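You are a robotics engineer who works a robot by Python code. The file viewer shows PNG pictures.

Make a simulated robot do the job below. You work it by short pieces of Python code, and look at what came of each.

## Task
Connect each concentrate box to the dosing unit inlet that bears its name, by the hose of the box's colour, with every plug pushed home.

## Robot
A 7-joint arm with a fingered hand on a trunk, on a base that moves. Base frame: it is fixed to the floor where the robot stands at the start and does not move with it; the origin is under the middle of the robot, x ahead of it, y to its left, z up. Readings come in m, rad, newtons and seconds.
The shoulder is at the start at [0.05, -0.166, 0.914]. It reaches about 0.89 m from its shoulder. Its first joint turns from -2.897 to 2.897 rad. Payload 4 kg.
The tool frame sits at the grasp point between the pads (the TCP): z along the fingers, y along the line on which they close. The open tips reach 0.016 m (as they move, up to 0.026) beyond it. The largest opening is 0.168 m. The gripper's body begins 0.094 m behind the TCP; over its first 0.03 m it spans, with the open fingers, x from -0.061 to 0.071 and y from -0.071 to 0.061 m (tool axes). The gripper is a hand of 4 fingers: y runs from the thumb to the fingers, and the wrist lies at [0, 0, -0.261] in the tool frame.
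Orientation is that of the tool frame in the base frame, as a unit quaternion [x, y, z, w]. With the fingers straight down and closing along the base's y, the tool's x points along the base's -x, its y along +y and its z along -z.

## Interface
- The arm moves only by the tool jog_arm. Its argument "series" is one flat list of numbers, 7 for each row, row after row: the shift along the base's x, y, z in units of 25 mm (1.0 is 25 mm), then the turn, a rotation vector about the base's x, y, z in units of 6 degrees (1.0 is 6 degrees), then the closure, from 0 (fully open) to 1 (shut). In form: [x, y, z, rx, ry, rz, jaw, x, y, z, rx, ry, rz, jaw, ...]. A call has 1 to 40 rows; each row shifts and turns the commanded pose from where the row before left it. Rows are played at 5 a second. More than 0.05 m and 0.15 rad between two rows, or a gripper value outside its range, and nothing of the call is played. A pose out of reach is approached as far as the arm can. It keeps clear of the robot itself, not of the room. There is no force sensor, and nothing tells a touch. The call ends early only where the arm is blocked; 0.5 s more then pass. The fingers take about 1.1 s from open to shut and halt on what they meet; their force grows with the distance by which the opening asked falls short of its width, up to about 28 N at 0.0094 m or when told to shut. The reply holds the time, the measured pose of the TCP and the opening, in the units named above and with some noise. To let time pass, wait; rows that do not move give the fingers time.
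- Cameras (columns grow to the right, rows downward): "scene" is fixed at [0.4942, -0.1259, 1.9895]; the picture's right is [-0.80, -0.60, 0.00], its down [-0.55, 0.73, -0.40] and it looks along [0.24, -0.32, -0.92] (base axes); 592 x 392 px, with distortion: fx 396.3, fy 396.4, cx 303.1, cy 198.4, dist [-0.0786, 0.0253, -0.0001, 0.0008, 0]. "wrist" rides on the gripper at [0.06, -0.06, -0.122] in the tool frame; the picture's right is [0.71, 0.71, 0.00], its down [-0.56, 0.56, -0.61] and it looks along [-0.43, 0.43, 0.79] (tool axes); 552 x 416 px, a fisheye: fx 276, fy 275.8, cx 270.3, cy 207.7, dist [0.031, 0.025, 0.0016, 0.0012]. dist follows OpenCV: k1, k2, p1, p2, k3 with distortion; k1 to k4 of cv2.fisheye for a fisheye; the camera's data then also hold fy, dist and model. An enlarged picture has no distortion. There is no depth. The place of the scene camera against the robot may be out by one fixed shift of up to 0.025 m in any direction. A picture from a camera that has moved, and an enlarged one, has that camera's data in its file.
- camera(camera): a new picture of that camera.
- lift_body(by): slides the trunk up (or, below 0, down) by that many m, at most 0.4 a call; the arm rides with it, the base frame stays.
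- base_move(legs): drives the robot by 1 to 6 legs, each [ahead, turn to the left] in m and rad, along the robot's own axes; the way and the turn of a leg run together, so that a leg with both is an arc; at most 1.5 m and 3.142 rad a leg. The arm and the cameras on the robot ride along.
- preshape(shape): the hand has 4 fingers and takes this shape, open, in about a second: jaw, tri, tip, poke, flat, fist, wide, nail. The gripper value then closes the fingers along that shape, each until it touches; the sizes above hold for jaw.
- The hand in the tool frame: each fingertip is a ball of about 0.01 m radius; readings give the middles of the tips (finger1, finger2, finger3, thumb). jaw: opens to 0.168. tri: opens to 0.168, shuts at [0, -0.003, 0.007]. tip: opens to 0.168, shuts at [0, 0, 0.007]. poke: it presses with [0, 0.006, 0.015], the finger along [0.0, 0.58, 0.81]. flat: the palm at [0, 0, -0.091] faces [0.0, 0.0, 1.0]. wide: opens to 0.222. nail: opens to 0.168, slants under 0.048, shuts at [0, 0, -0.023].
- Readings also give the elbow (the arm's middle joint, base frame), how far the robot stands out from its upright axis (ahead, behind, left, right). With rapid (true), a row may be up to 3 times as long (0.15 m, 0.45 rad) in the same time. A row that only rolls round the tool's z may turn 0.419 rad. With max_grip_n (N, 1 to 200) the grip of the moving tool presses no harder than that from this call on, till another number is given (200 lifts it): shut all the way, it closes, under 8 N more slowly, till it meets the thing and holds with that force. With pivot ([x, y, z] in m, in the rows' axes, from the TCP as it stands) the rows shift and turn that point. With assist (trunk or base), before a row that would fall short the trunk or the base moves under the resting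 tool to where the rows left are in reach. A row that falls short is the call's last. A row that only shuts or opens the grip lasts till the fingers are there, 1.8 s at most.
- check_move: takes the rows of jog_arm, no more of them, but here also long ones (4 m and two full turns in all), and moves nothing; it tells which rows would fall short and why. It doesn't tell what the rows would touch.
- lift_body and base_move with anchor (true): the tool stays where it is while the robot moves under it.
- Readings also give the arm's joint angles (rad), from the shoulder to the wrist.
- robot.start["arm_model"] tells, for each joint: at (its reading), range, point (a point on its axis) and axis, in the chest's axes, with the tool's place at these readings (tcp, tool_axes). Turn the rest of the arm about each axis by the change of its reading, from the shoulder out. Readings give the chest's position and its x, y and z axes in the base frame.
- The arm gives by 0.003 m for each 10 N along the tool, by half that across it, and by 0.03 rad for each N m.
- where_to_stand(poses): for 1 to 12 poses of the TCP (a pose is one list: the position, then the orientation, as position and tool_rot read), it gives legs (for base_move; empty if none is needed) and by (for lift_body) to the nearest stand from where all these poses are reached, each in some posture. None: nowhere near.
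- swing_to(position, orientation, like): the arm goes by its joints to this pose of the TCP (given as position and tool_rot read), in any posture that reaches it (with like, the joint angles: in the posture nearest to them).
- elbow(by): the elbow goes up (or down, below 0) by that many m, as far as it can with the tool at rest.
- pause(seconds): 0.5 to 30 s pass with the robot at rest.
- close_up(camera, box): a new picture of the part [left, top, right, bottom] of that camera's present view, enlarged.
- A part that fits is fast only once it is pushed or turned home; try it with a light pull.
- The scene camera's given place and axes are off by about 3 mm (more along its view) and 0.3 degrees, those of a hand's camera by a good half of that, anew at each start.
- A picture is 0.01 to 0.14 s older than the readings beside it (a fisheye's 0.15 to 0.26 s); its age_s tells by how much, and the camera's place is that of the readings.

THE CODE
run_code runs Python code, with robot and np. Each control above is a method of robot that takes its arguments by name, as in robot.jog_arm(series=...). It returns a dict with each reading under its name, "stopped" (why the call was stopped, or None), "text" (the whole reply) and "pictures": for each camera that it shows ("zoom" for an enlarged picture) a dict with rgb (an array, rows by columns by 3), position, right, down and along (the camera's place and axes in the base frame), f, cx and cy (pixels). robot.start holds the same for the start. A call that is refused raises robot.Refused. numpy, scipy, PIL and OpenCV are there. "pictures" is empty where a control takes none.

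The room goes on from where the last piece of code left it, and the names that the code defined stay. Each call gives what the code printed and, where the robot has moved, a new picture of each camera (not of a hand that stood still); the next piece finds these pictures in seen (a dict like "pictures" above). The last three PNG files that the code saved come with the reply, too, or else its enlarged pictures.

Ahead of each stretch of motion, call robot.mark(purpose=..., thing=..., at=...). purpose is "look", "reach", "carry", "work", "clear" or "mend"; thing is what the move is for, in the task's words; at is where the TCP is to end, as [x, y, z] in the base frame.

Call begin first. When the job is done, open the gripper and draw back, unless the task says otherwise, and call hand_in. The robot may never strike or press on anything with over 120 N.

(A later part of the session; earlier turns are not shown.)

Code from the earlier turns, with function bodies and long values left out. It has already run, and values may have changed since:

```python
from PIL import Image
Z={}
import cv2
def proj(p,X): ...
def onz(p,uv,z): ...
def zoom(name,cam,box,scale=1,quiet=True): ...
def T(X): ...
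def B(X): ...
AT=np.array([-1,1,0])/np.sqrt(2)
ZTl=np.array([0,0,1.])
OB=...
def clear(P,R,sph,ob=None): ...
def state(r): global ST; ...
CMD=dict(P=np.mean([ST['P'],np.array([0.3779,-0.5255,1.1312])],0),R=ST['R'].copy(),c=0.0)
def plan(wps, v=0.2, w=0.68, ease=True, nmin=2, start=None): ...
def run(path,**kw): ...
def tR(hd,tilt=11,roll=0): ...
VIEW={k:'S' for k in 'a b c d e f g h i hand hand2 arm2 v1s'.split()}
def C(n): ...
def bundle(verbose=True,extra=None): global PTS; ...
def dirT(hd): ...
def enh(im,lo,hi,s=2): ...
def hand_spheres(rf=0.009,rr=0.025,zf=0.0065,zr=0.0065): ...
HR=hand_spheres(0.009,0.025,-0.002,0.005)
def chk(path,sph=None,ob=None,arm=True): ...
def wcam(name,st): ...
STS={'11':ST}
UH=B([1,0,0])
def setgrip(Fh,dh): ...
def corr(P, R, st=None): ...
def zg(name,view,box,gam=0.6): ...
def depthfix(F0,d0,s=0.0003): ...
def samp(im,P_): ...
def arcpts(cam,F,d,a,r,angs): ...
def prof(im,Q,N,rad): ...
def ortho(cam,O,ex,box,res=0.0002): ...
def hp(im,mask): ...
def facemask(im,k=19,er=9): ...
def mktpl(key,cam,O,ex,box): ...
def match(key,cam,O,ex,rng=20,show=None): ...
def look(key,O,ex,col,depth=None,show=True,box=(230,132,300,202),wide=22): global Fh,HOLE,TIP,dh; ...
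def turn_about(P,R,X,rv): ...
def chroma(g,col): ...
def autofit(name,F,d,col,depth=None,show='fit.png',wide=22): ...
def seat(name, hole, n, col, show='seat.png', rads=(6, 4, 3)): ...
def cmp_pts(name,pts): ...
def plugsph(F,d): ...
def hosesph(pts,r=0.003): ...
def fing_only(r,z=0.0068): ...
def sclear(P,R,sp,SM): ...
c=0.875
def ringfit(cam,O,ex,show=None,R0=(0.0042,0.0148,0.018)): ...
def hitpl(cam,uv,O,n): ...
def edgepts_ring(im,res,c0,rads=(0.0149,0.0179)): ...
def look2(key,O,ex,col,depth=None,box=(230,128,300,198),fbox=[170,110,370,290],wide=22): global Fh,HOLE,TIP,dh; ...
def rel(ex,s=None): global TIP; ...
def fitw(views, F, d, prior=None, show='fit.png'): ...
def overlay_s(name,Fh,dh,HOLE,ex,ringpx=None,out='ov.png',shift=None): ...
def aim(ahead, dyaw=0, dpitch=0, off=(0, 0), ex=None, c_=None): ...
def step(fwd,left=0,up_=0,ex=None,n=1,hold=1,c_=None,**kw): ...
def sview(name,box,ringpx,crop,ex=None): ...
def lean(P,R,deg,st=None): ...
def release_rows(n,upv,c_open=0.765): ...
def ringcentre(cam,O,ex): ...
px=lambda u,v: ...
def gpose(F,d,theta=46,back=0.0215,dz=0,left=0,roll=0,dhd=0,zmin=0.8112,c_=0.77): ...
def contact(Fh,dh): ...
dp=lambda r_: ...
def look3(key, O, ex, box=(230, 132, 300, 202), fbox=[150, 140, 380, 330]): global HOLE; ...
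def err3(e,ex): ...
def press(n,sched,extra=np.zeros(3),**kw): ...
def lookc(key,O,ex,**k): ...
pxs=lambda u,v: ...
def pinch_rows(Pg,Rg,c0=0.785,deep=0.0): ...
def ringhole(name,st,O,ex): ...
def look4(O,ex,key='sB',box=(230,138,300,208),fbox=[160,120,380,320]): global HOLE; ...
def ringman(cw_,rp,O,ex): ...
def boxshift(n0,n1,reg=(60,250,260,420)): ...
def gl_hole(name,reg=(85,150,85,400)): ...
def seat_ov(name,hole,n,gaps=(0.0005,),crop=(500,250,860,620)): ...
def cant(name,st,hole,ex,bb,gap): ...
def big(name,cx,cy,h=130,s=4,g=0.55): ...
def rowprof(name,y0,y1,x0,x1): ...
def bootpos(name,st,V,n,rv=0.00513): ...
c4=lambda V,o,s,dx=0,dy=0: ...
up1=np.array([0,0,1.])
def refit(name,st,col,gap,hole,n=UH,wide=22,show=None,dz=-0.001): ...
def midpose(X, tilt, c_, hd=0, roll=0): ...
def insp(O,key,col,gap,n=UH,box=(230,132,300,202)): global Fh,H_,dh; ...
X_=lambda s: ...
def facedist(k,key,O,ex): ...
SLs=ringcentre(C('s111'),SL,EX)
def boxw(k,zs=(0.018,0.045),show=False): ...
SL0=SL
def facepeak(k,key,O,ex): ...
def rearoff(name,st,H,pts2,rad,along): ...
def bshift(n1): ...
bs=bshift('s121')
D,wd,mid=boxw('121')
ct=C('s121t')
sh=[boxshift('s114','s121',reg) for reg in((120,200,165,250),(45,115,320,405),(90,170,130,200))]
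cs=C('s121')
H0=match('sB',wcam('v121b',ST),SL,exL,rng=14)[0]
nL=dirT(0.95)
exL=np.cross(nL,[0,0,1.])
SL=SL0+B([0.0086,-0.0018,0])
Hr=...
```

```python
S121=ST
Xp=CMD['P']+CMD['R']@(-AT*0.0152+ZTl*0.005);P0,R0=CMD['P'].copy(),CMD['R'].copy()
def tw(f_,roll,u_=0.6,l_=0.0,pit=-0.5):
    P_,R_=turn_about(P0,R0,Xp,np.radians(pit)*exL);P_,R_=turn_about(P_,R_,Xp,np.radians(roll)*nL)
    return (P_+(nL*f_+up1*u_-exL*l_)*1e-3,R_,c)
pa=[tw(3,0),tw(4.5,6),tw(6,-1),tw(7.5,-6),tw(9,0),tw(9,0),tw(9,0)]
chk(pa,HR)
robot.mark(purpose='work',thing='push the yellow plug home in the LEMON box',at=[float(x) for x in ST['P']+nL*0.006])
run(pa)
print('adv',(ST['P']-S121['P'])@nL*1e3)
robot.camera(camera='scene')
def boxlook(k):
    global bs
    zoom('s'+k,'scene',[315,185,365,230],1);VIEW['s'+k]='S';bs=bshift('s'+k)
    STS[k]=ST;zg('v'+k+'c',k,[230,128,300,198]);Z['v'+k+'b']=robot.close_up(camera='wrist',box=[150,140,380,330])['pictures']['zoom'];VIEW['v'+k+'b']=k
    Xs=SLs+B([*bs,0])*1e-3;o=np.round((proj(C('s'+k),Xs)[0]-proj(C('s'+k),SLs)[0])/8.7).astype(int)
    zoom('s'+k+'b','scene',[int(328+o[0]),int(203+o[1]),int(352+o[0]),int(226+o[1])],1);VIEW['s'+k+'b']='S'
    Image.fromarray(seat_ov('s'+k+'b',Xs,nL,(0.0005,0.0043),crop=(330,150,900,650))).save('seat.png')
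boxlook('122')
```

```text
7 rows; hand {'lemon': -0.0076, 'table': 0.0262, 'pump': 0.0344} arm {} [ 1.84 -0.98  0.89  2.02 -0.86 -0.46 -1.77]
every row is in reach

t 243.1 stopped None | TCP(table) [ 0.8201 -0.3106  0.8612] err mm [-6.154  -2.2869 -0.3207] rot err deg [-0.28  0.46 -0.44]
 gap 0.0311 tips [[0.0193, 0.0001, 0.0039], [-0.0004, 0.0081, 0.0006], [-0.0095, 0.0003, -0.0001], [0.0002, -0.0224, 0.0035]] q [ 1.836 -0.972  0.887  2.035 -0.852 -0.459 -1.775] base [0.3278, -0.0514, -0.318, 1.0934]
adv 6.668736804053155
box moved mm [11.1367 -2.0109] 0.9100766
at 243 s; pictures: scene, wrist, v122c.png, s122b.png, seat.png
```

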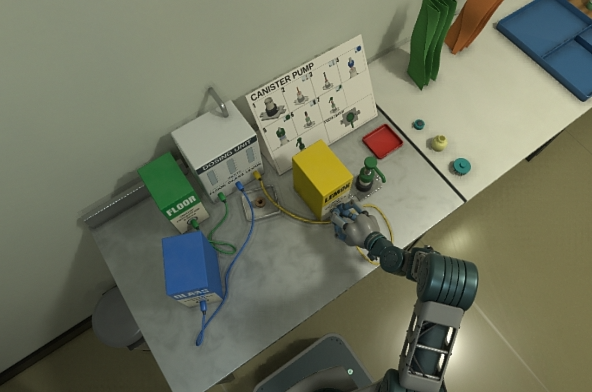

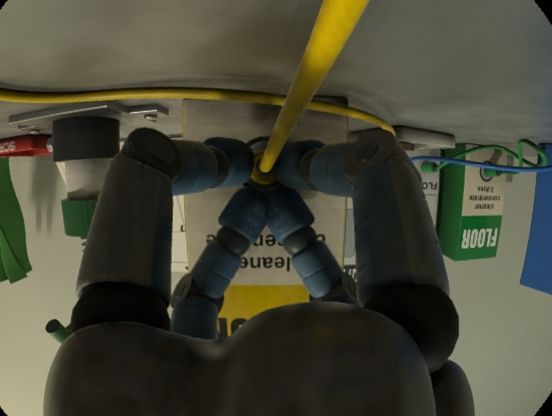

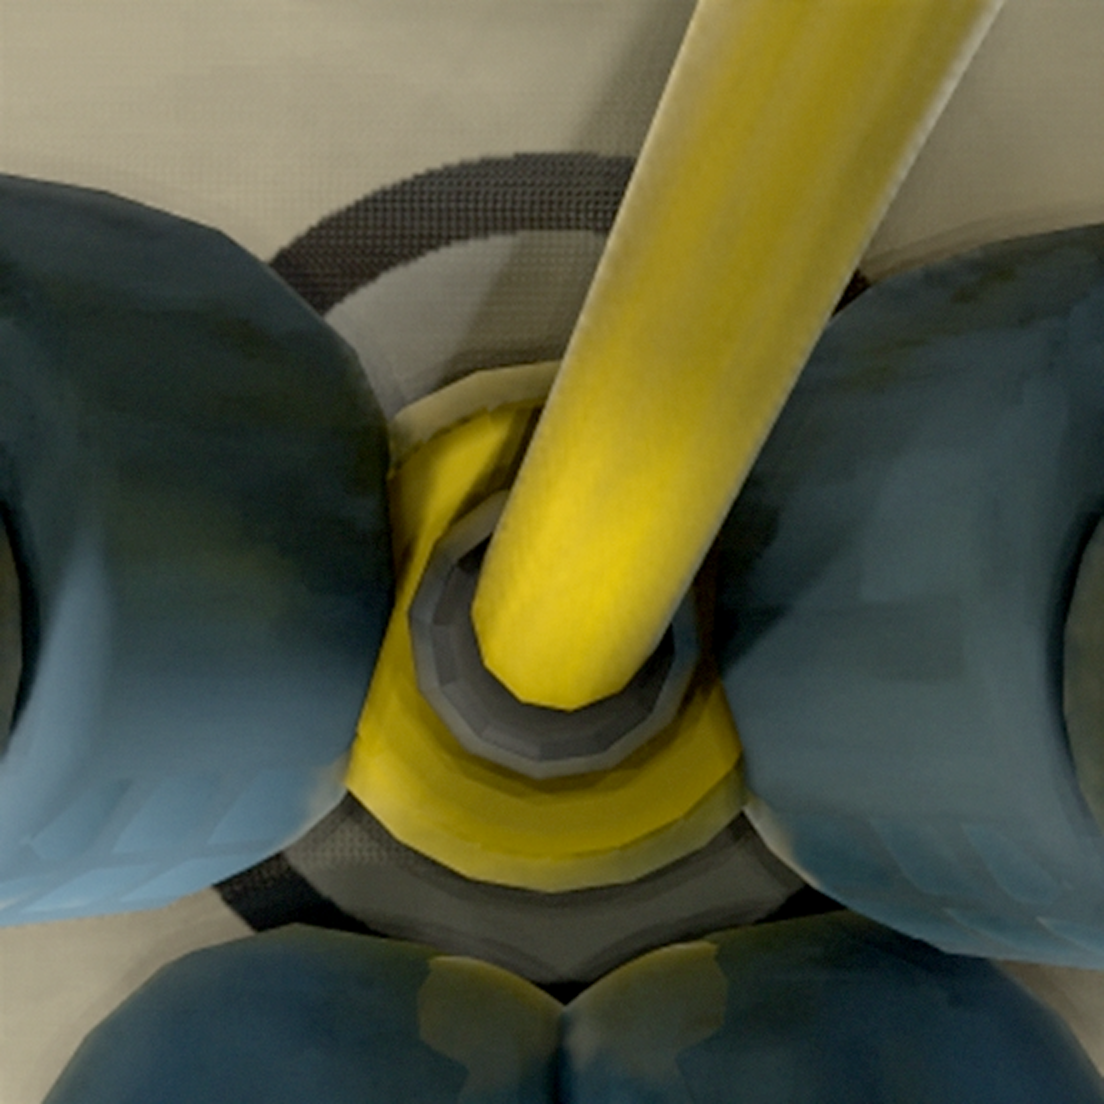

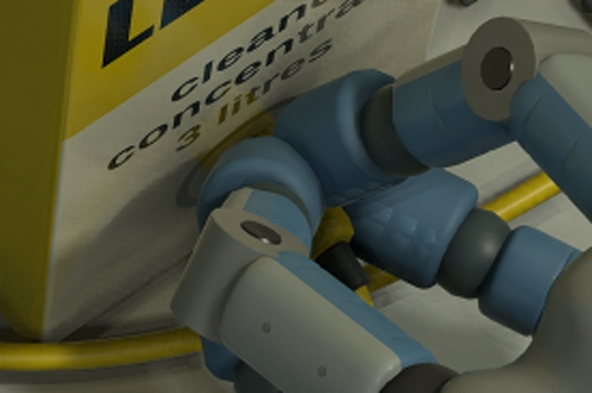

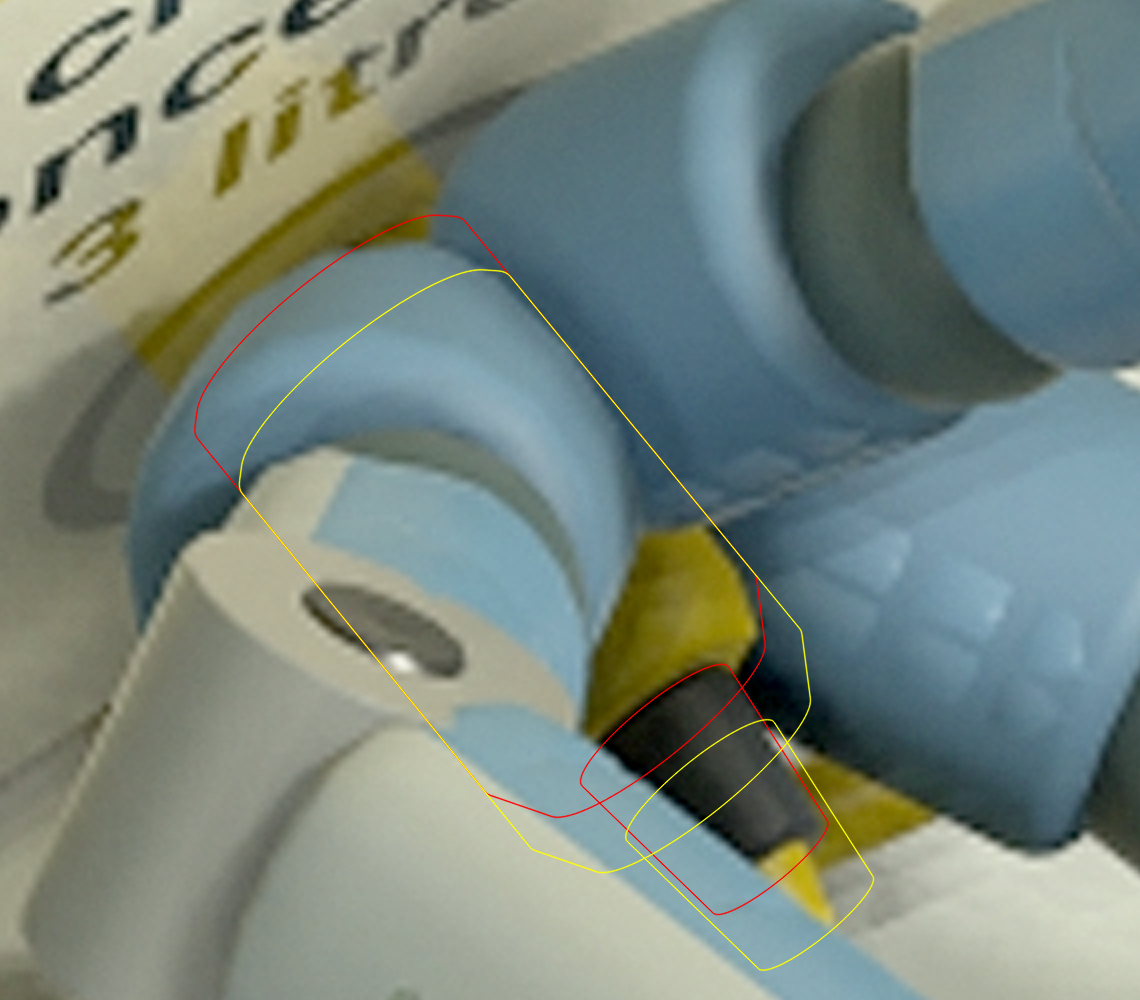

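```python
S122=ST
robot.mark(purpose='work',thing='light pull on the yellow plug in the LEMON box',at=[float(x) for x in ST['P']-nL*0.001])
step(-10.0,-0.8,0,exL,n=3,hold=2)
print('moved',(ST['P']-S122['P'])@nL*1e3)
robot.camera(camera='scene')
boxlook('123')
```

```text
t 244.7 stopped None | TCP(table) [ 0.8185 -0.3104  0.8621] err mm [ 2.2831 -1.0917  0.5793] rot err deg [-0.37 -0.24 -0.12]
 gap 0.031 tips [[0.0203, 0.0, 0.0048], [-0.0004, 0.0081, 0.0006], [-0.0095, 0.0003, -0.0001], [0.0002, -0.0224, 0.0035]] q [ 1.85  -0.979  0.895  2.035 -0.873 -0.464 -1.798] base [0.3278, -0.0514, -0.318, 1.0946]
moved -1.54430600760921
box moved mm [11.1345 -2.0058] 0.90087664
at 245 s; pictures: scene, wrist, v123c.png, s123b.png, seat.png
```

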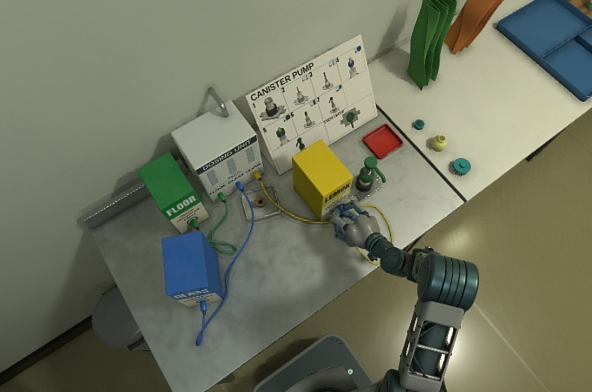

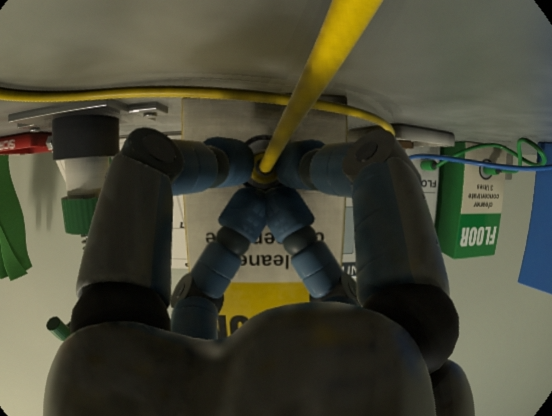

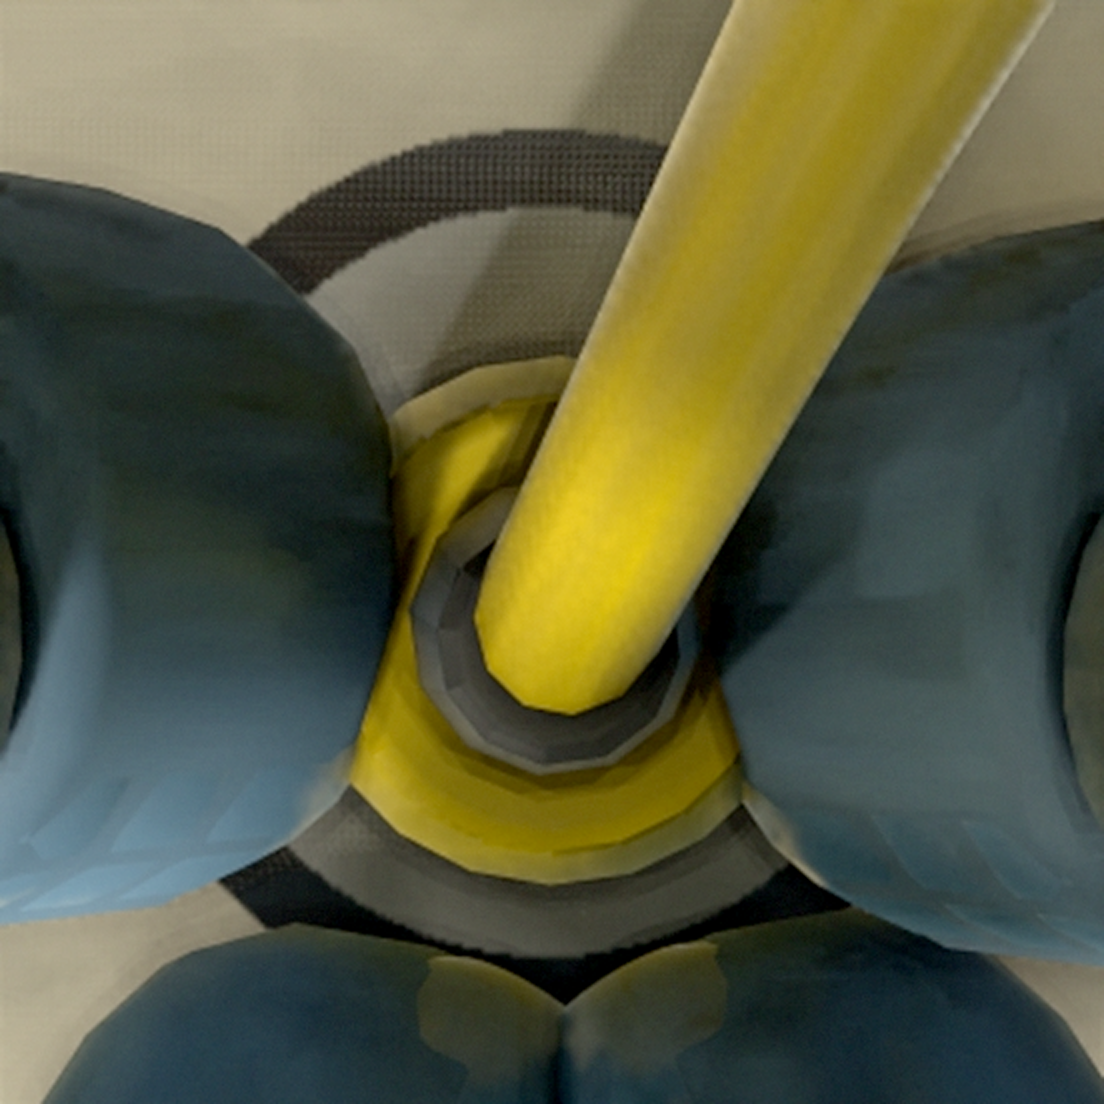

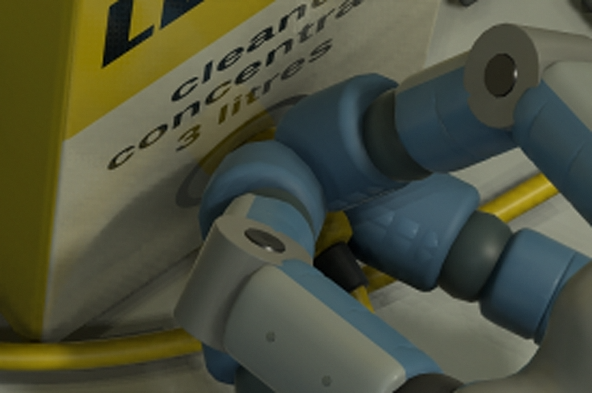

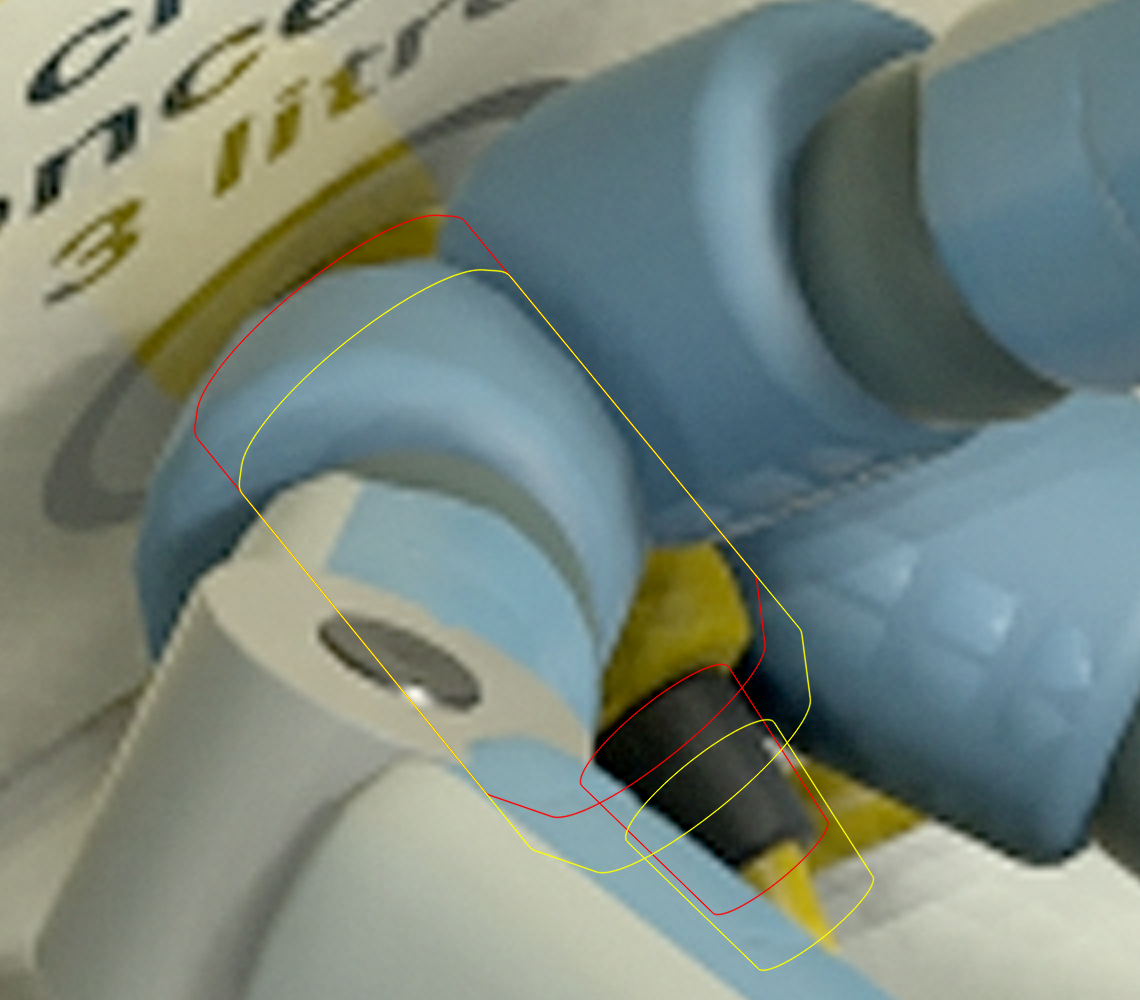

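```python
OB['lemon']['c']=OB['lemon']['c']+B([0.0111,-0.001,0])
OB['y2']=dict(c=SL0+B([0.0111,-0.002,0])-nL*0.019,h=np.array([0.019,0.009,0.009]),R=OB['b1']['R'].copy())
P0,R0=CMD['P'].copy(),CMD['R'].copy();rr=[]
for f_,u_,dg_,c_ in((0.8,0,0,0.825),(-4,1,0,0.79),(-12,7,-1,0.77),(-25,20,-4,0.75)):
    P_,R_=lean(P0,R0,dg_);rr.append((P_+nL*f_*1e-3+up1*u_*1e-3,R_,c_))
W=[(B([0.765,-0.315,0.925]),tR(0,50),0.55),(B([0.72,-0.33,0.99]),tR(0,35),0.0)]
pa=rr+plan(W,v=0.15,w=0.5,start=rr[-1])
chk(pa)
for p in pa:
    r_=max(0.094-0.084*p[2],0.0215);print(T(p[0]).round(3),round(p[2],3),{k:round(v*1e3) for k,v in clear(p[0],p[1],hand_spheres(r_,r_)).items() if v<0.06})
```

```text
11 rows; hand {'lemon': -0.0002, 'table': 0.0262, 'pump': 0.0243, 'y2': -0.0036} arm {} [ 1.81 -0.9   0.15  2.1  -0.52  0.43 -1.36]
every row is in reach

[ 0.817 -0.309  0.862] 0.825 {'lemon': 0, 'table': 26, 'pump': 37, 'y2': -4}
[ 0.812 -0.309  0.863] 0.79 {'lemon': 4, 'table': 27, 'pump': 35, 'y2': -1}
[ 0.805 -0.309  0.868] 0.77 {'lemon': 10, 'table': 36, 'pump': 34, 'y2': 0}
[ 0.792 -0.31   0.881] 0.75 {'lemon': 21, 'table': 48, 'pump': 33, 'y2': 10}
[ 0.788 -0.31   0.889] 0.716 {'lemon': 24, 'table': 54, 'pump': 32, 'y2': 18}
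[ 0.778 -0.312  0.905] 0.642 {'lemon': 31, 'pump': 29, 'y2': 37}
[ 0.764 -0.315  0.926] 0.538 {'lemon': 40, 'pump': 30}
[ 0.75  -0.319  0.947] 0.364 {'lemon': 45, 'pump': 24}
[ 0.736 -0.324  0.968] 0.19 {'lemon': 49, 'pump': 32}
[ 0.725 -0.328  0.983] 0.061 {'lemon': 53, 'pump': 46}
[ 0.72 -0.33  0.99] 0.0 {'lemon': 56, 'pump': 53}
at 245 s; pictures: scene, wrist
```

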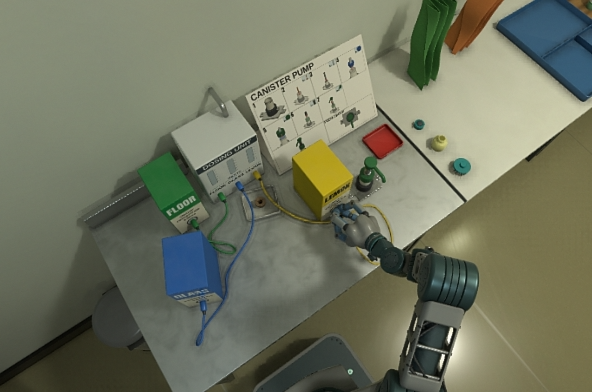

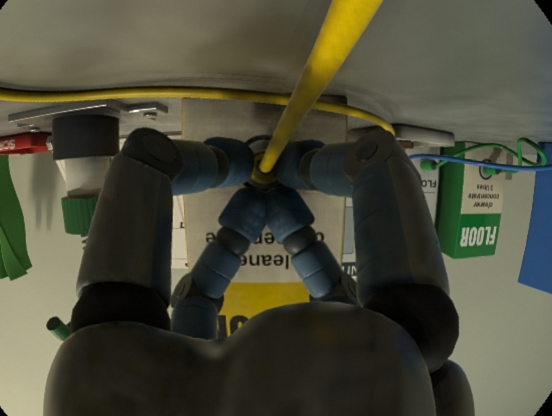

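```python
W=[(B([0.762,-0.308,0.922]),tR(0,50),0.62),(B([0.69,-0.315,1.0]),tR(0,30),0.0)]
pa=rr+plan(W,v=0.15,w=0.5,start=rr[-1])
chk(pa)
robot.mark(purpose='clear',thing='yellow plug in the LEMON box',at=[float(x) for x in pa[-1][0]])
run(pa+[pa[-1]])
r=robot.camera(camera='scene');Image.fromarray(r['pictures']['scene']['rgb']).resize((1184,784),Image.LANCZOS).save('sc.png')
zoom('f1','scene',[205,160,280,210],1);VIEW['f1']='S'
zoom('f2','scene',[322,198,358,226],1);VIEW['f2']='S'
zoom('f3','scene',[176,208,212,236],1);VIEW['f3']='S'
zoom('f4','scene',[184,290,222,320],1);VIEW['f4']='S'
g=lambda n:enh(255*(Z[n]['rgb']/255.)**0.7,10,220,1)
big_=np.vstack([np.hstack([g('f1'),g('f2')]),np.hstack([g('f3'),g('f4')])]);Image.fromarray(cv2.resize(big_,None,fx=1.5,fy=1.5,interpolation=cv2.INTER_CUBIC)).save('final.png')
for key,col in(('iF','g'),('iG','b'),('iL','y')): seat('f1',PTS[key],UH,col,show=None)
zoom('s124','scene',[315,185,365,230],1);VIEW['s124']='S';bs=bshift('s124')
seat('f2',SLs+B([*bs,0])*1e-3,nL,'y',show=None)
Image.fromarray(r['pictures']['scene']['rgb']).resize((1184,784),Image.LANCZOS).save('sc.png')
Image.fromarray(cv2.resize(big_,None,fx=1.5,fy=1.5,interpolation=cv2.INTER_CUBIC)).save('final.png')
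```

```text
12 rows; hand {'lemon': -0.0002, 'table': 0.0262, 'pump': 0.0332, 'y2': -0.0036} arm {} [ 1.82 -0.93  0.04  2.14 -0.47  0.56 -1.34]
every row is in reach

t 247.7 stopped None | TCP(table) [ 0.6884 -0.3166  0.9992] err mm [-1.5911 -1.5813 -0.8   ] rot err deg [-0.19  0.02 -0.25]
 gap 0.1667 tips [[0.0934, -0.0002, 0.0073], [0.0005, 0.0933, 0.0063], [-0.0927, 0.0003, 0.0065], [-0.0003, -0.0917, 0.0066]] q [ 1.834 -0.962  0.042  2.135 -0.463  0.555 -1.326] base [0.3278, -0.0514, -0.318, 1.0946]
gap mm 0.77 yaw -2.6
gap mm 0.33 yaw -1.3
gap mm 0.41 yaw 0.7
box moved mm [11.207  -2.3161] 0.7072308
gap mm 0.62 yaw -2.6
at 248 s; pictures: scene, wrist, s124.png, sc.png, final.png
```

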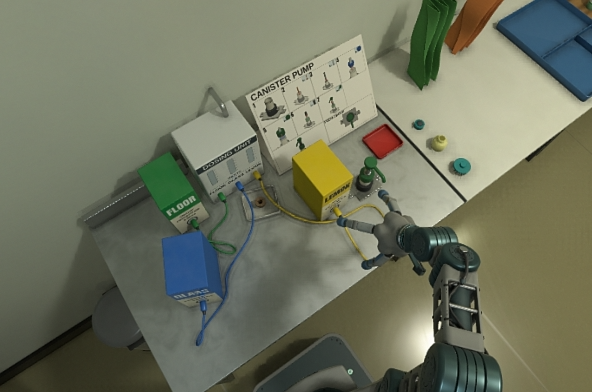

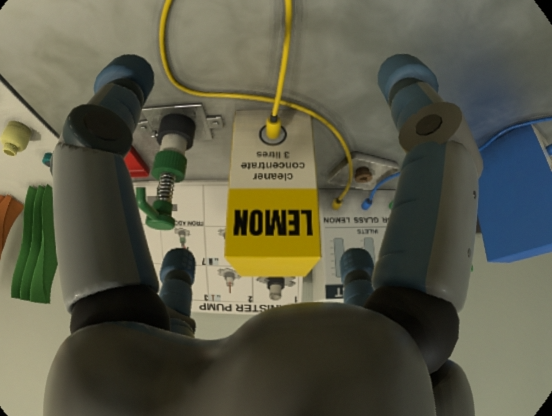

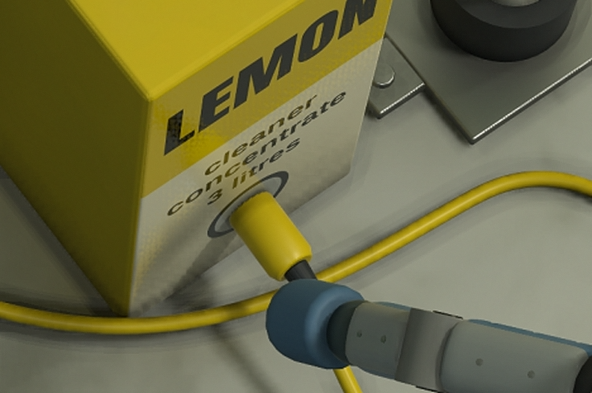

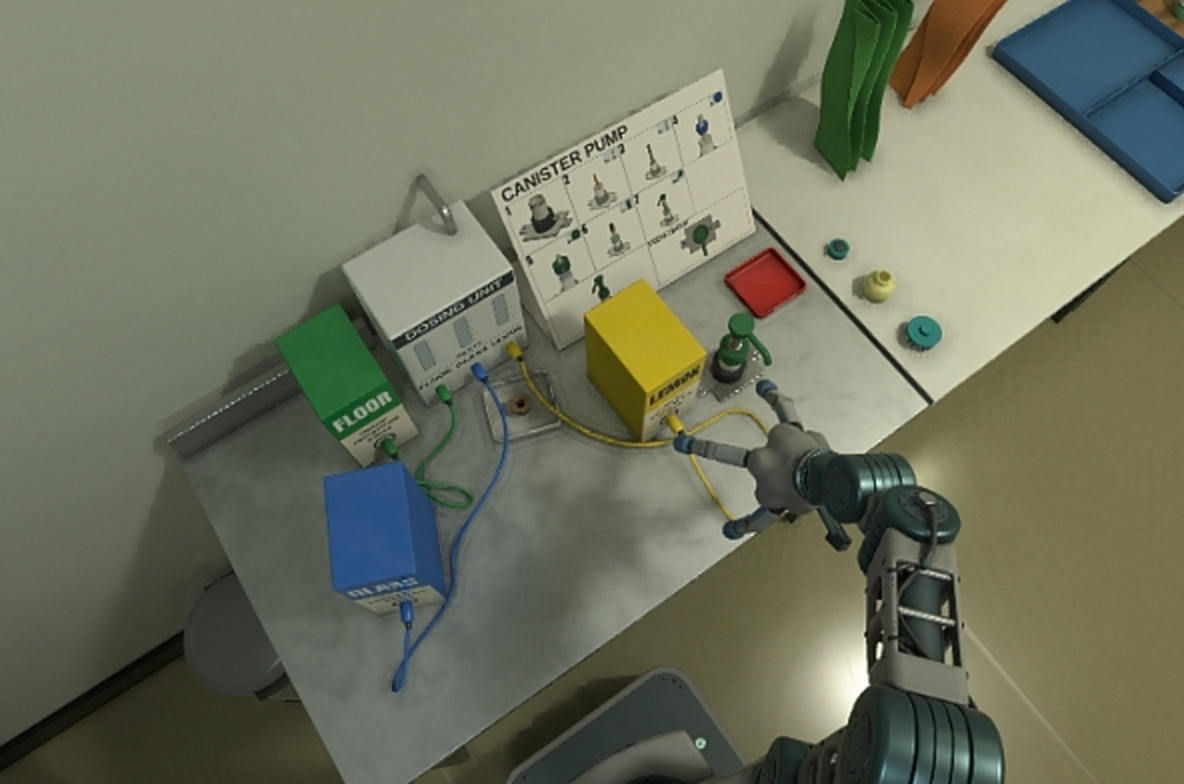

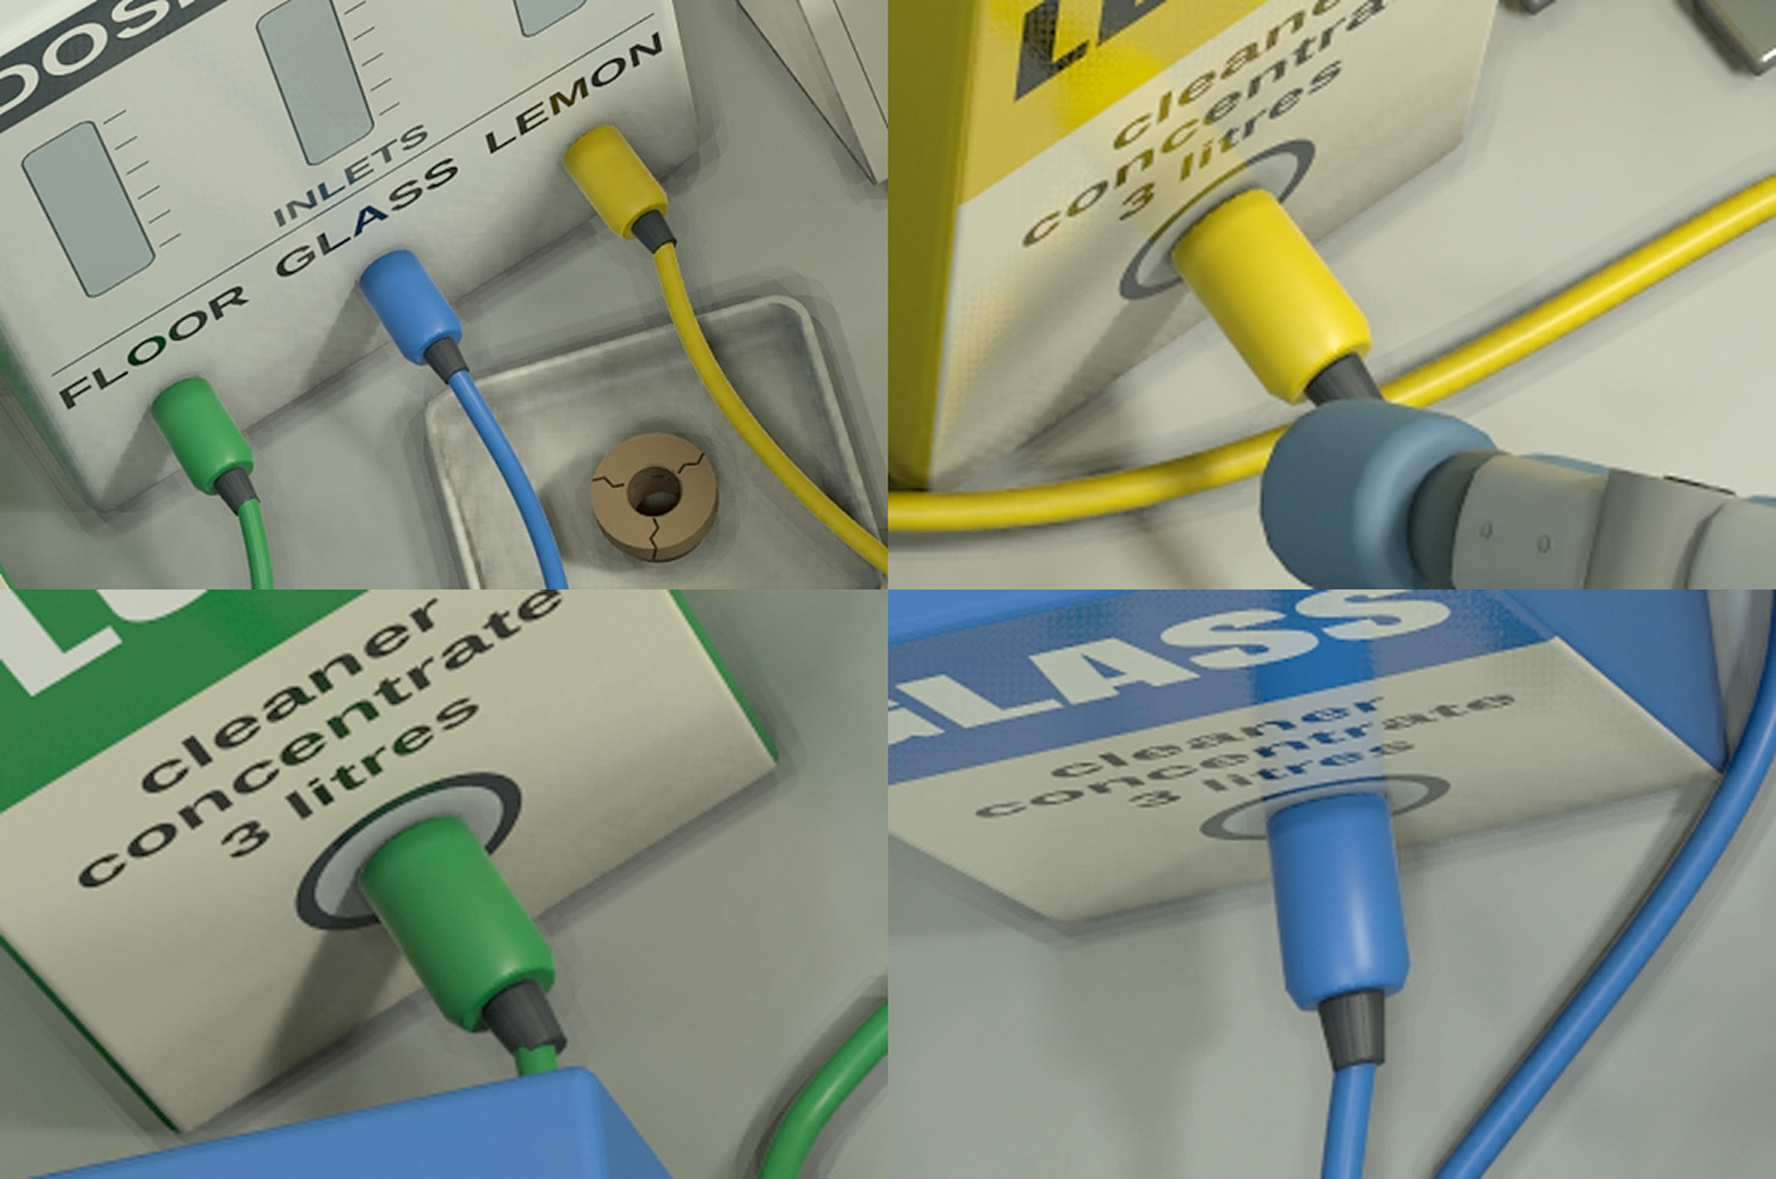

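```python
a=robot.start['pictures']['scene']['rgb'];b=r['pictures']['scene']['rgb']
up=lambda x:cv2.resize(x[60:392,100:500],None,fx=2.2,fy=2.2,interpolation=cv2.INTER_CUBIC)
Image.fromarray(np.hstack([up(a),up(b)])).save('cmp.png')
def top(im,test):
    im=cv2.resize(im,None,fx=4,fy=4,interpolation=cv2.INTER_CUBIC).astype(float);return im
p0=robot.start['pictures']['scene'];p1=r['pictures']['scene']
def toprect(p,seed):
    im=cv2.GaussianBlur(cv2.resize(p['rgb'],None,fx=4,fy=4,interpolation=cv2.INTER_CUBIC),(0,0),2).astype(float);s=im[seed[1]*4,seed[0]*4]
    m=(np.linalg.norm(im-s,axis=2)<17).astype(np.uint8);m=cv2.morphologyEx(m,cv2.MORPH_OPEN,np.ones((9,9),np.uint8));n_,lab=cv2.connectedComponents(m);m=(lab==lab[seed[1]*4,seed[0]*4]).astype(np.uint8)
    cn=max(cv2.findContours(m,cv2.RETR_EXTERNAL,cv2.CHAIN_APPROX_NONE)[0],key=len)[::4,0]
    X=np.array([T(onz(p,((q[0]+.5)/4-.5,(q[1]+.5)/4-.5),1.002))[:2] for q in cn],np.float32);return cv2.minAreaRect(X*1000)
for nm,s0,s1 in(('GLASS',(190,258),(187,262)),('FLOOR',(164,178),(164,178)),('LEMON',(324,170),(322,168))):
    try:
        A,B_=toprect(p0,s0),toprect(p1,s1);print(nm,np.round(A[1]),np.round(B_[1]),'moved mm',np.round(np.subtract(B_[0],A[0]),1),round(float(np.linalg.norm(np.subtract(B_[0],A[0]))),1),'angles',round(A[2],1),round(B_[2],1))
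    except Exception as e_: print(nm,e_)
```

```text
GLASS [104. 149.] [104. 149.] moved mm [-11.8  35.8] 37.7 angles 67.7 67.6
FLOOR [104. 155.] [153. 104.] moved mm [1.1 0.3] 1.1 angles 89.8 0.1
LEMON [100. 148.] [148. 100.] moved mm [11.8 -1.2] 11.9 angles 89.7 0.4
at 248 s; pictures: cmp.png
```

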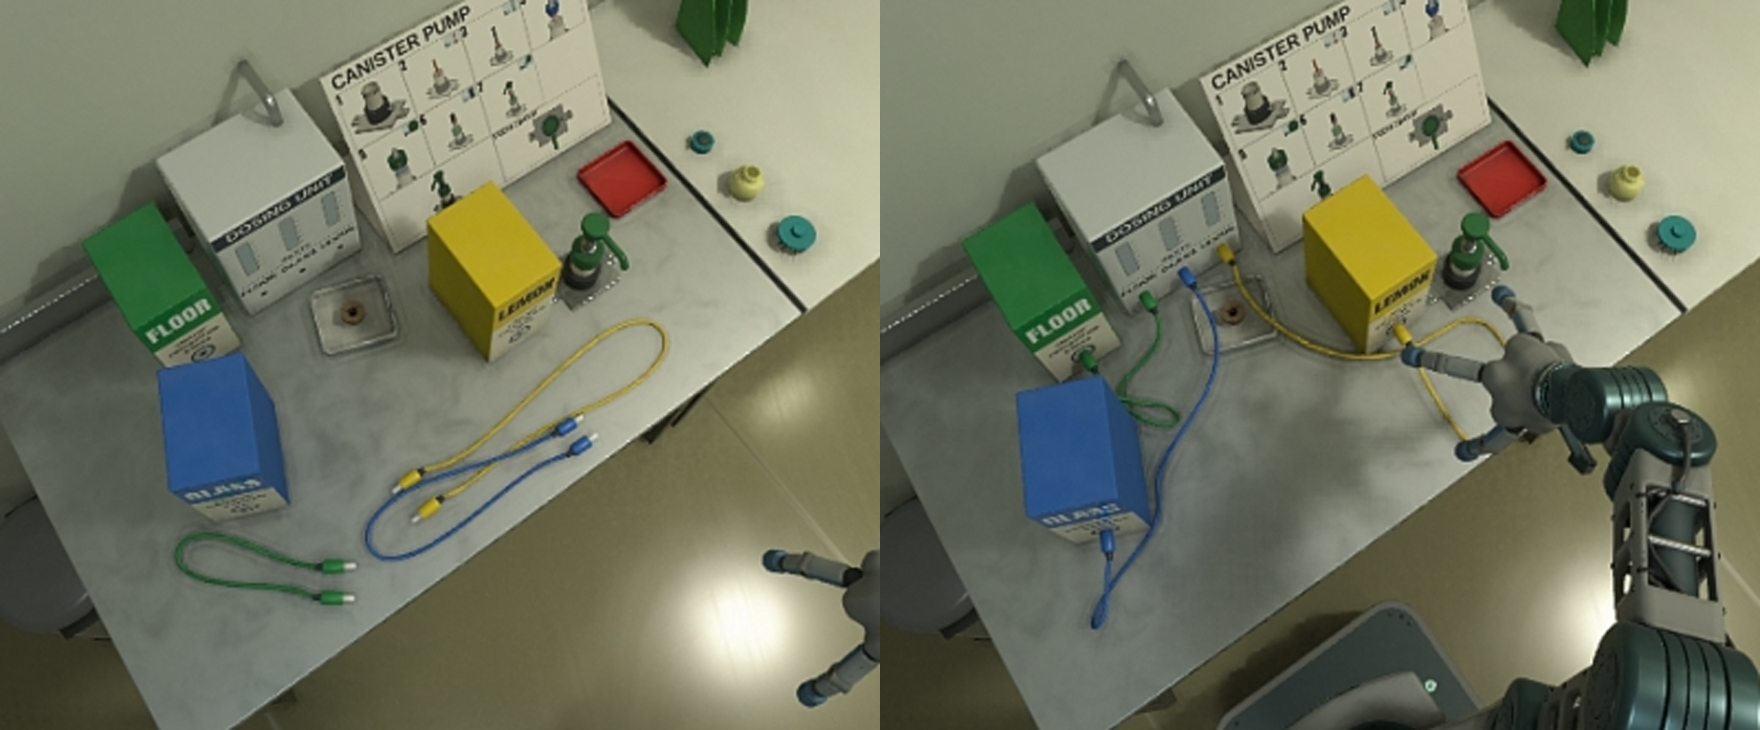

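Request:
hand_in()

```text
Handed in.
```

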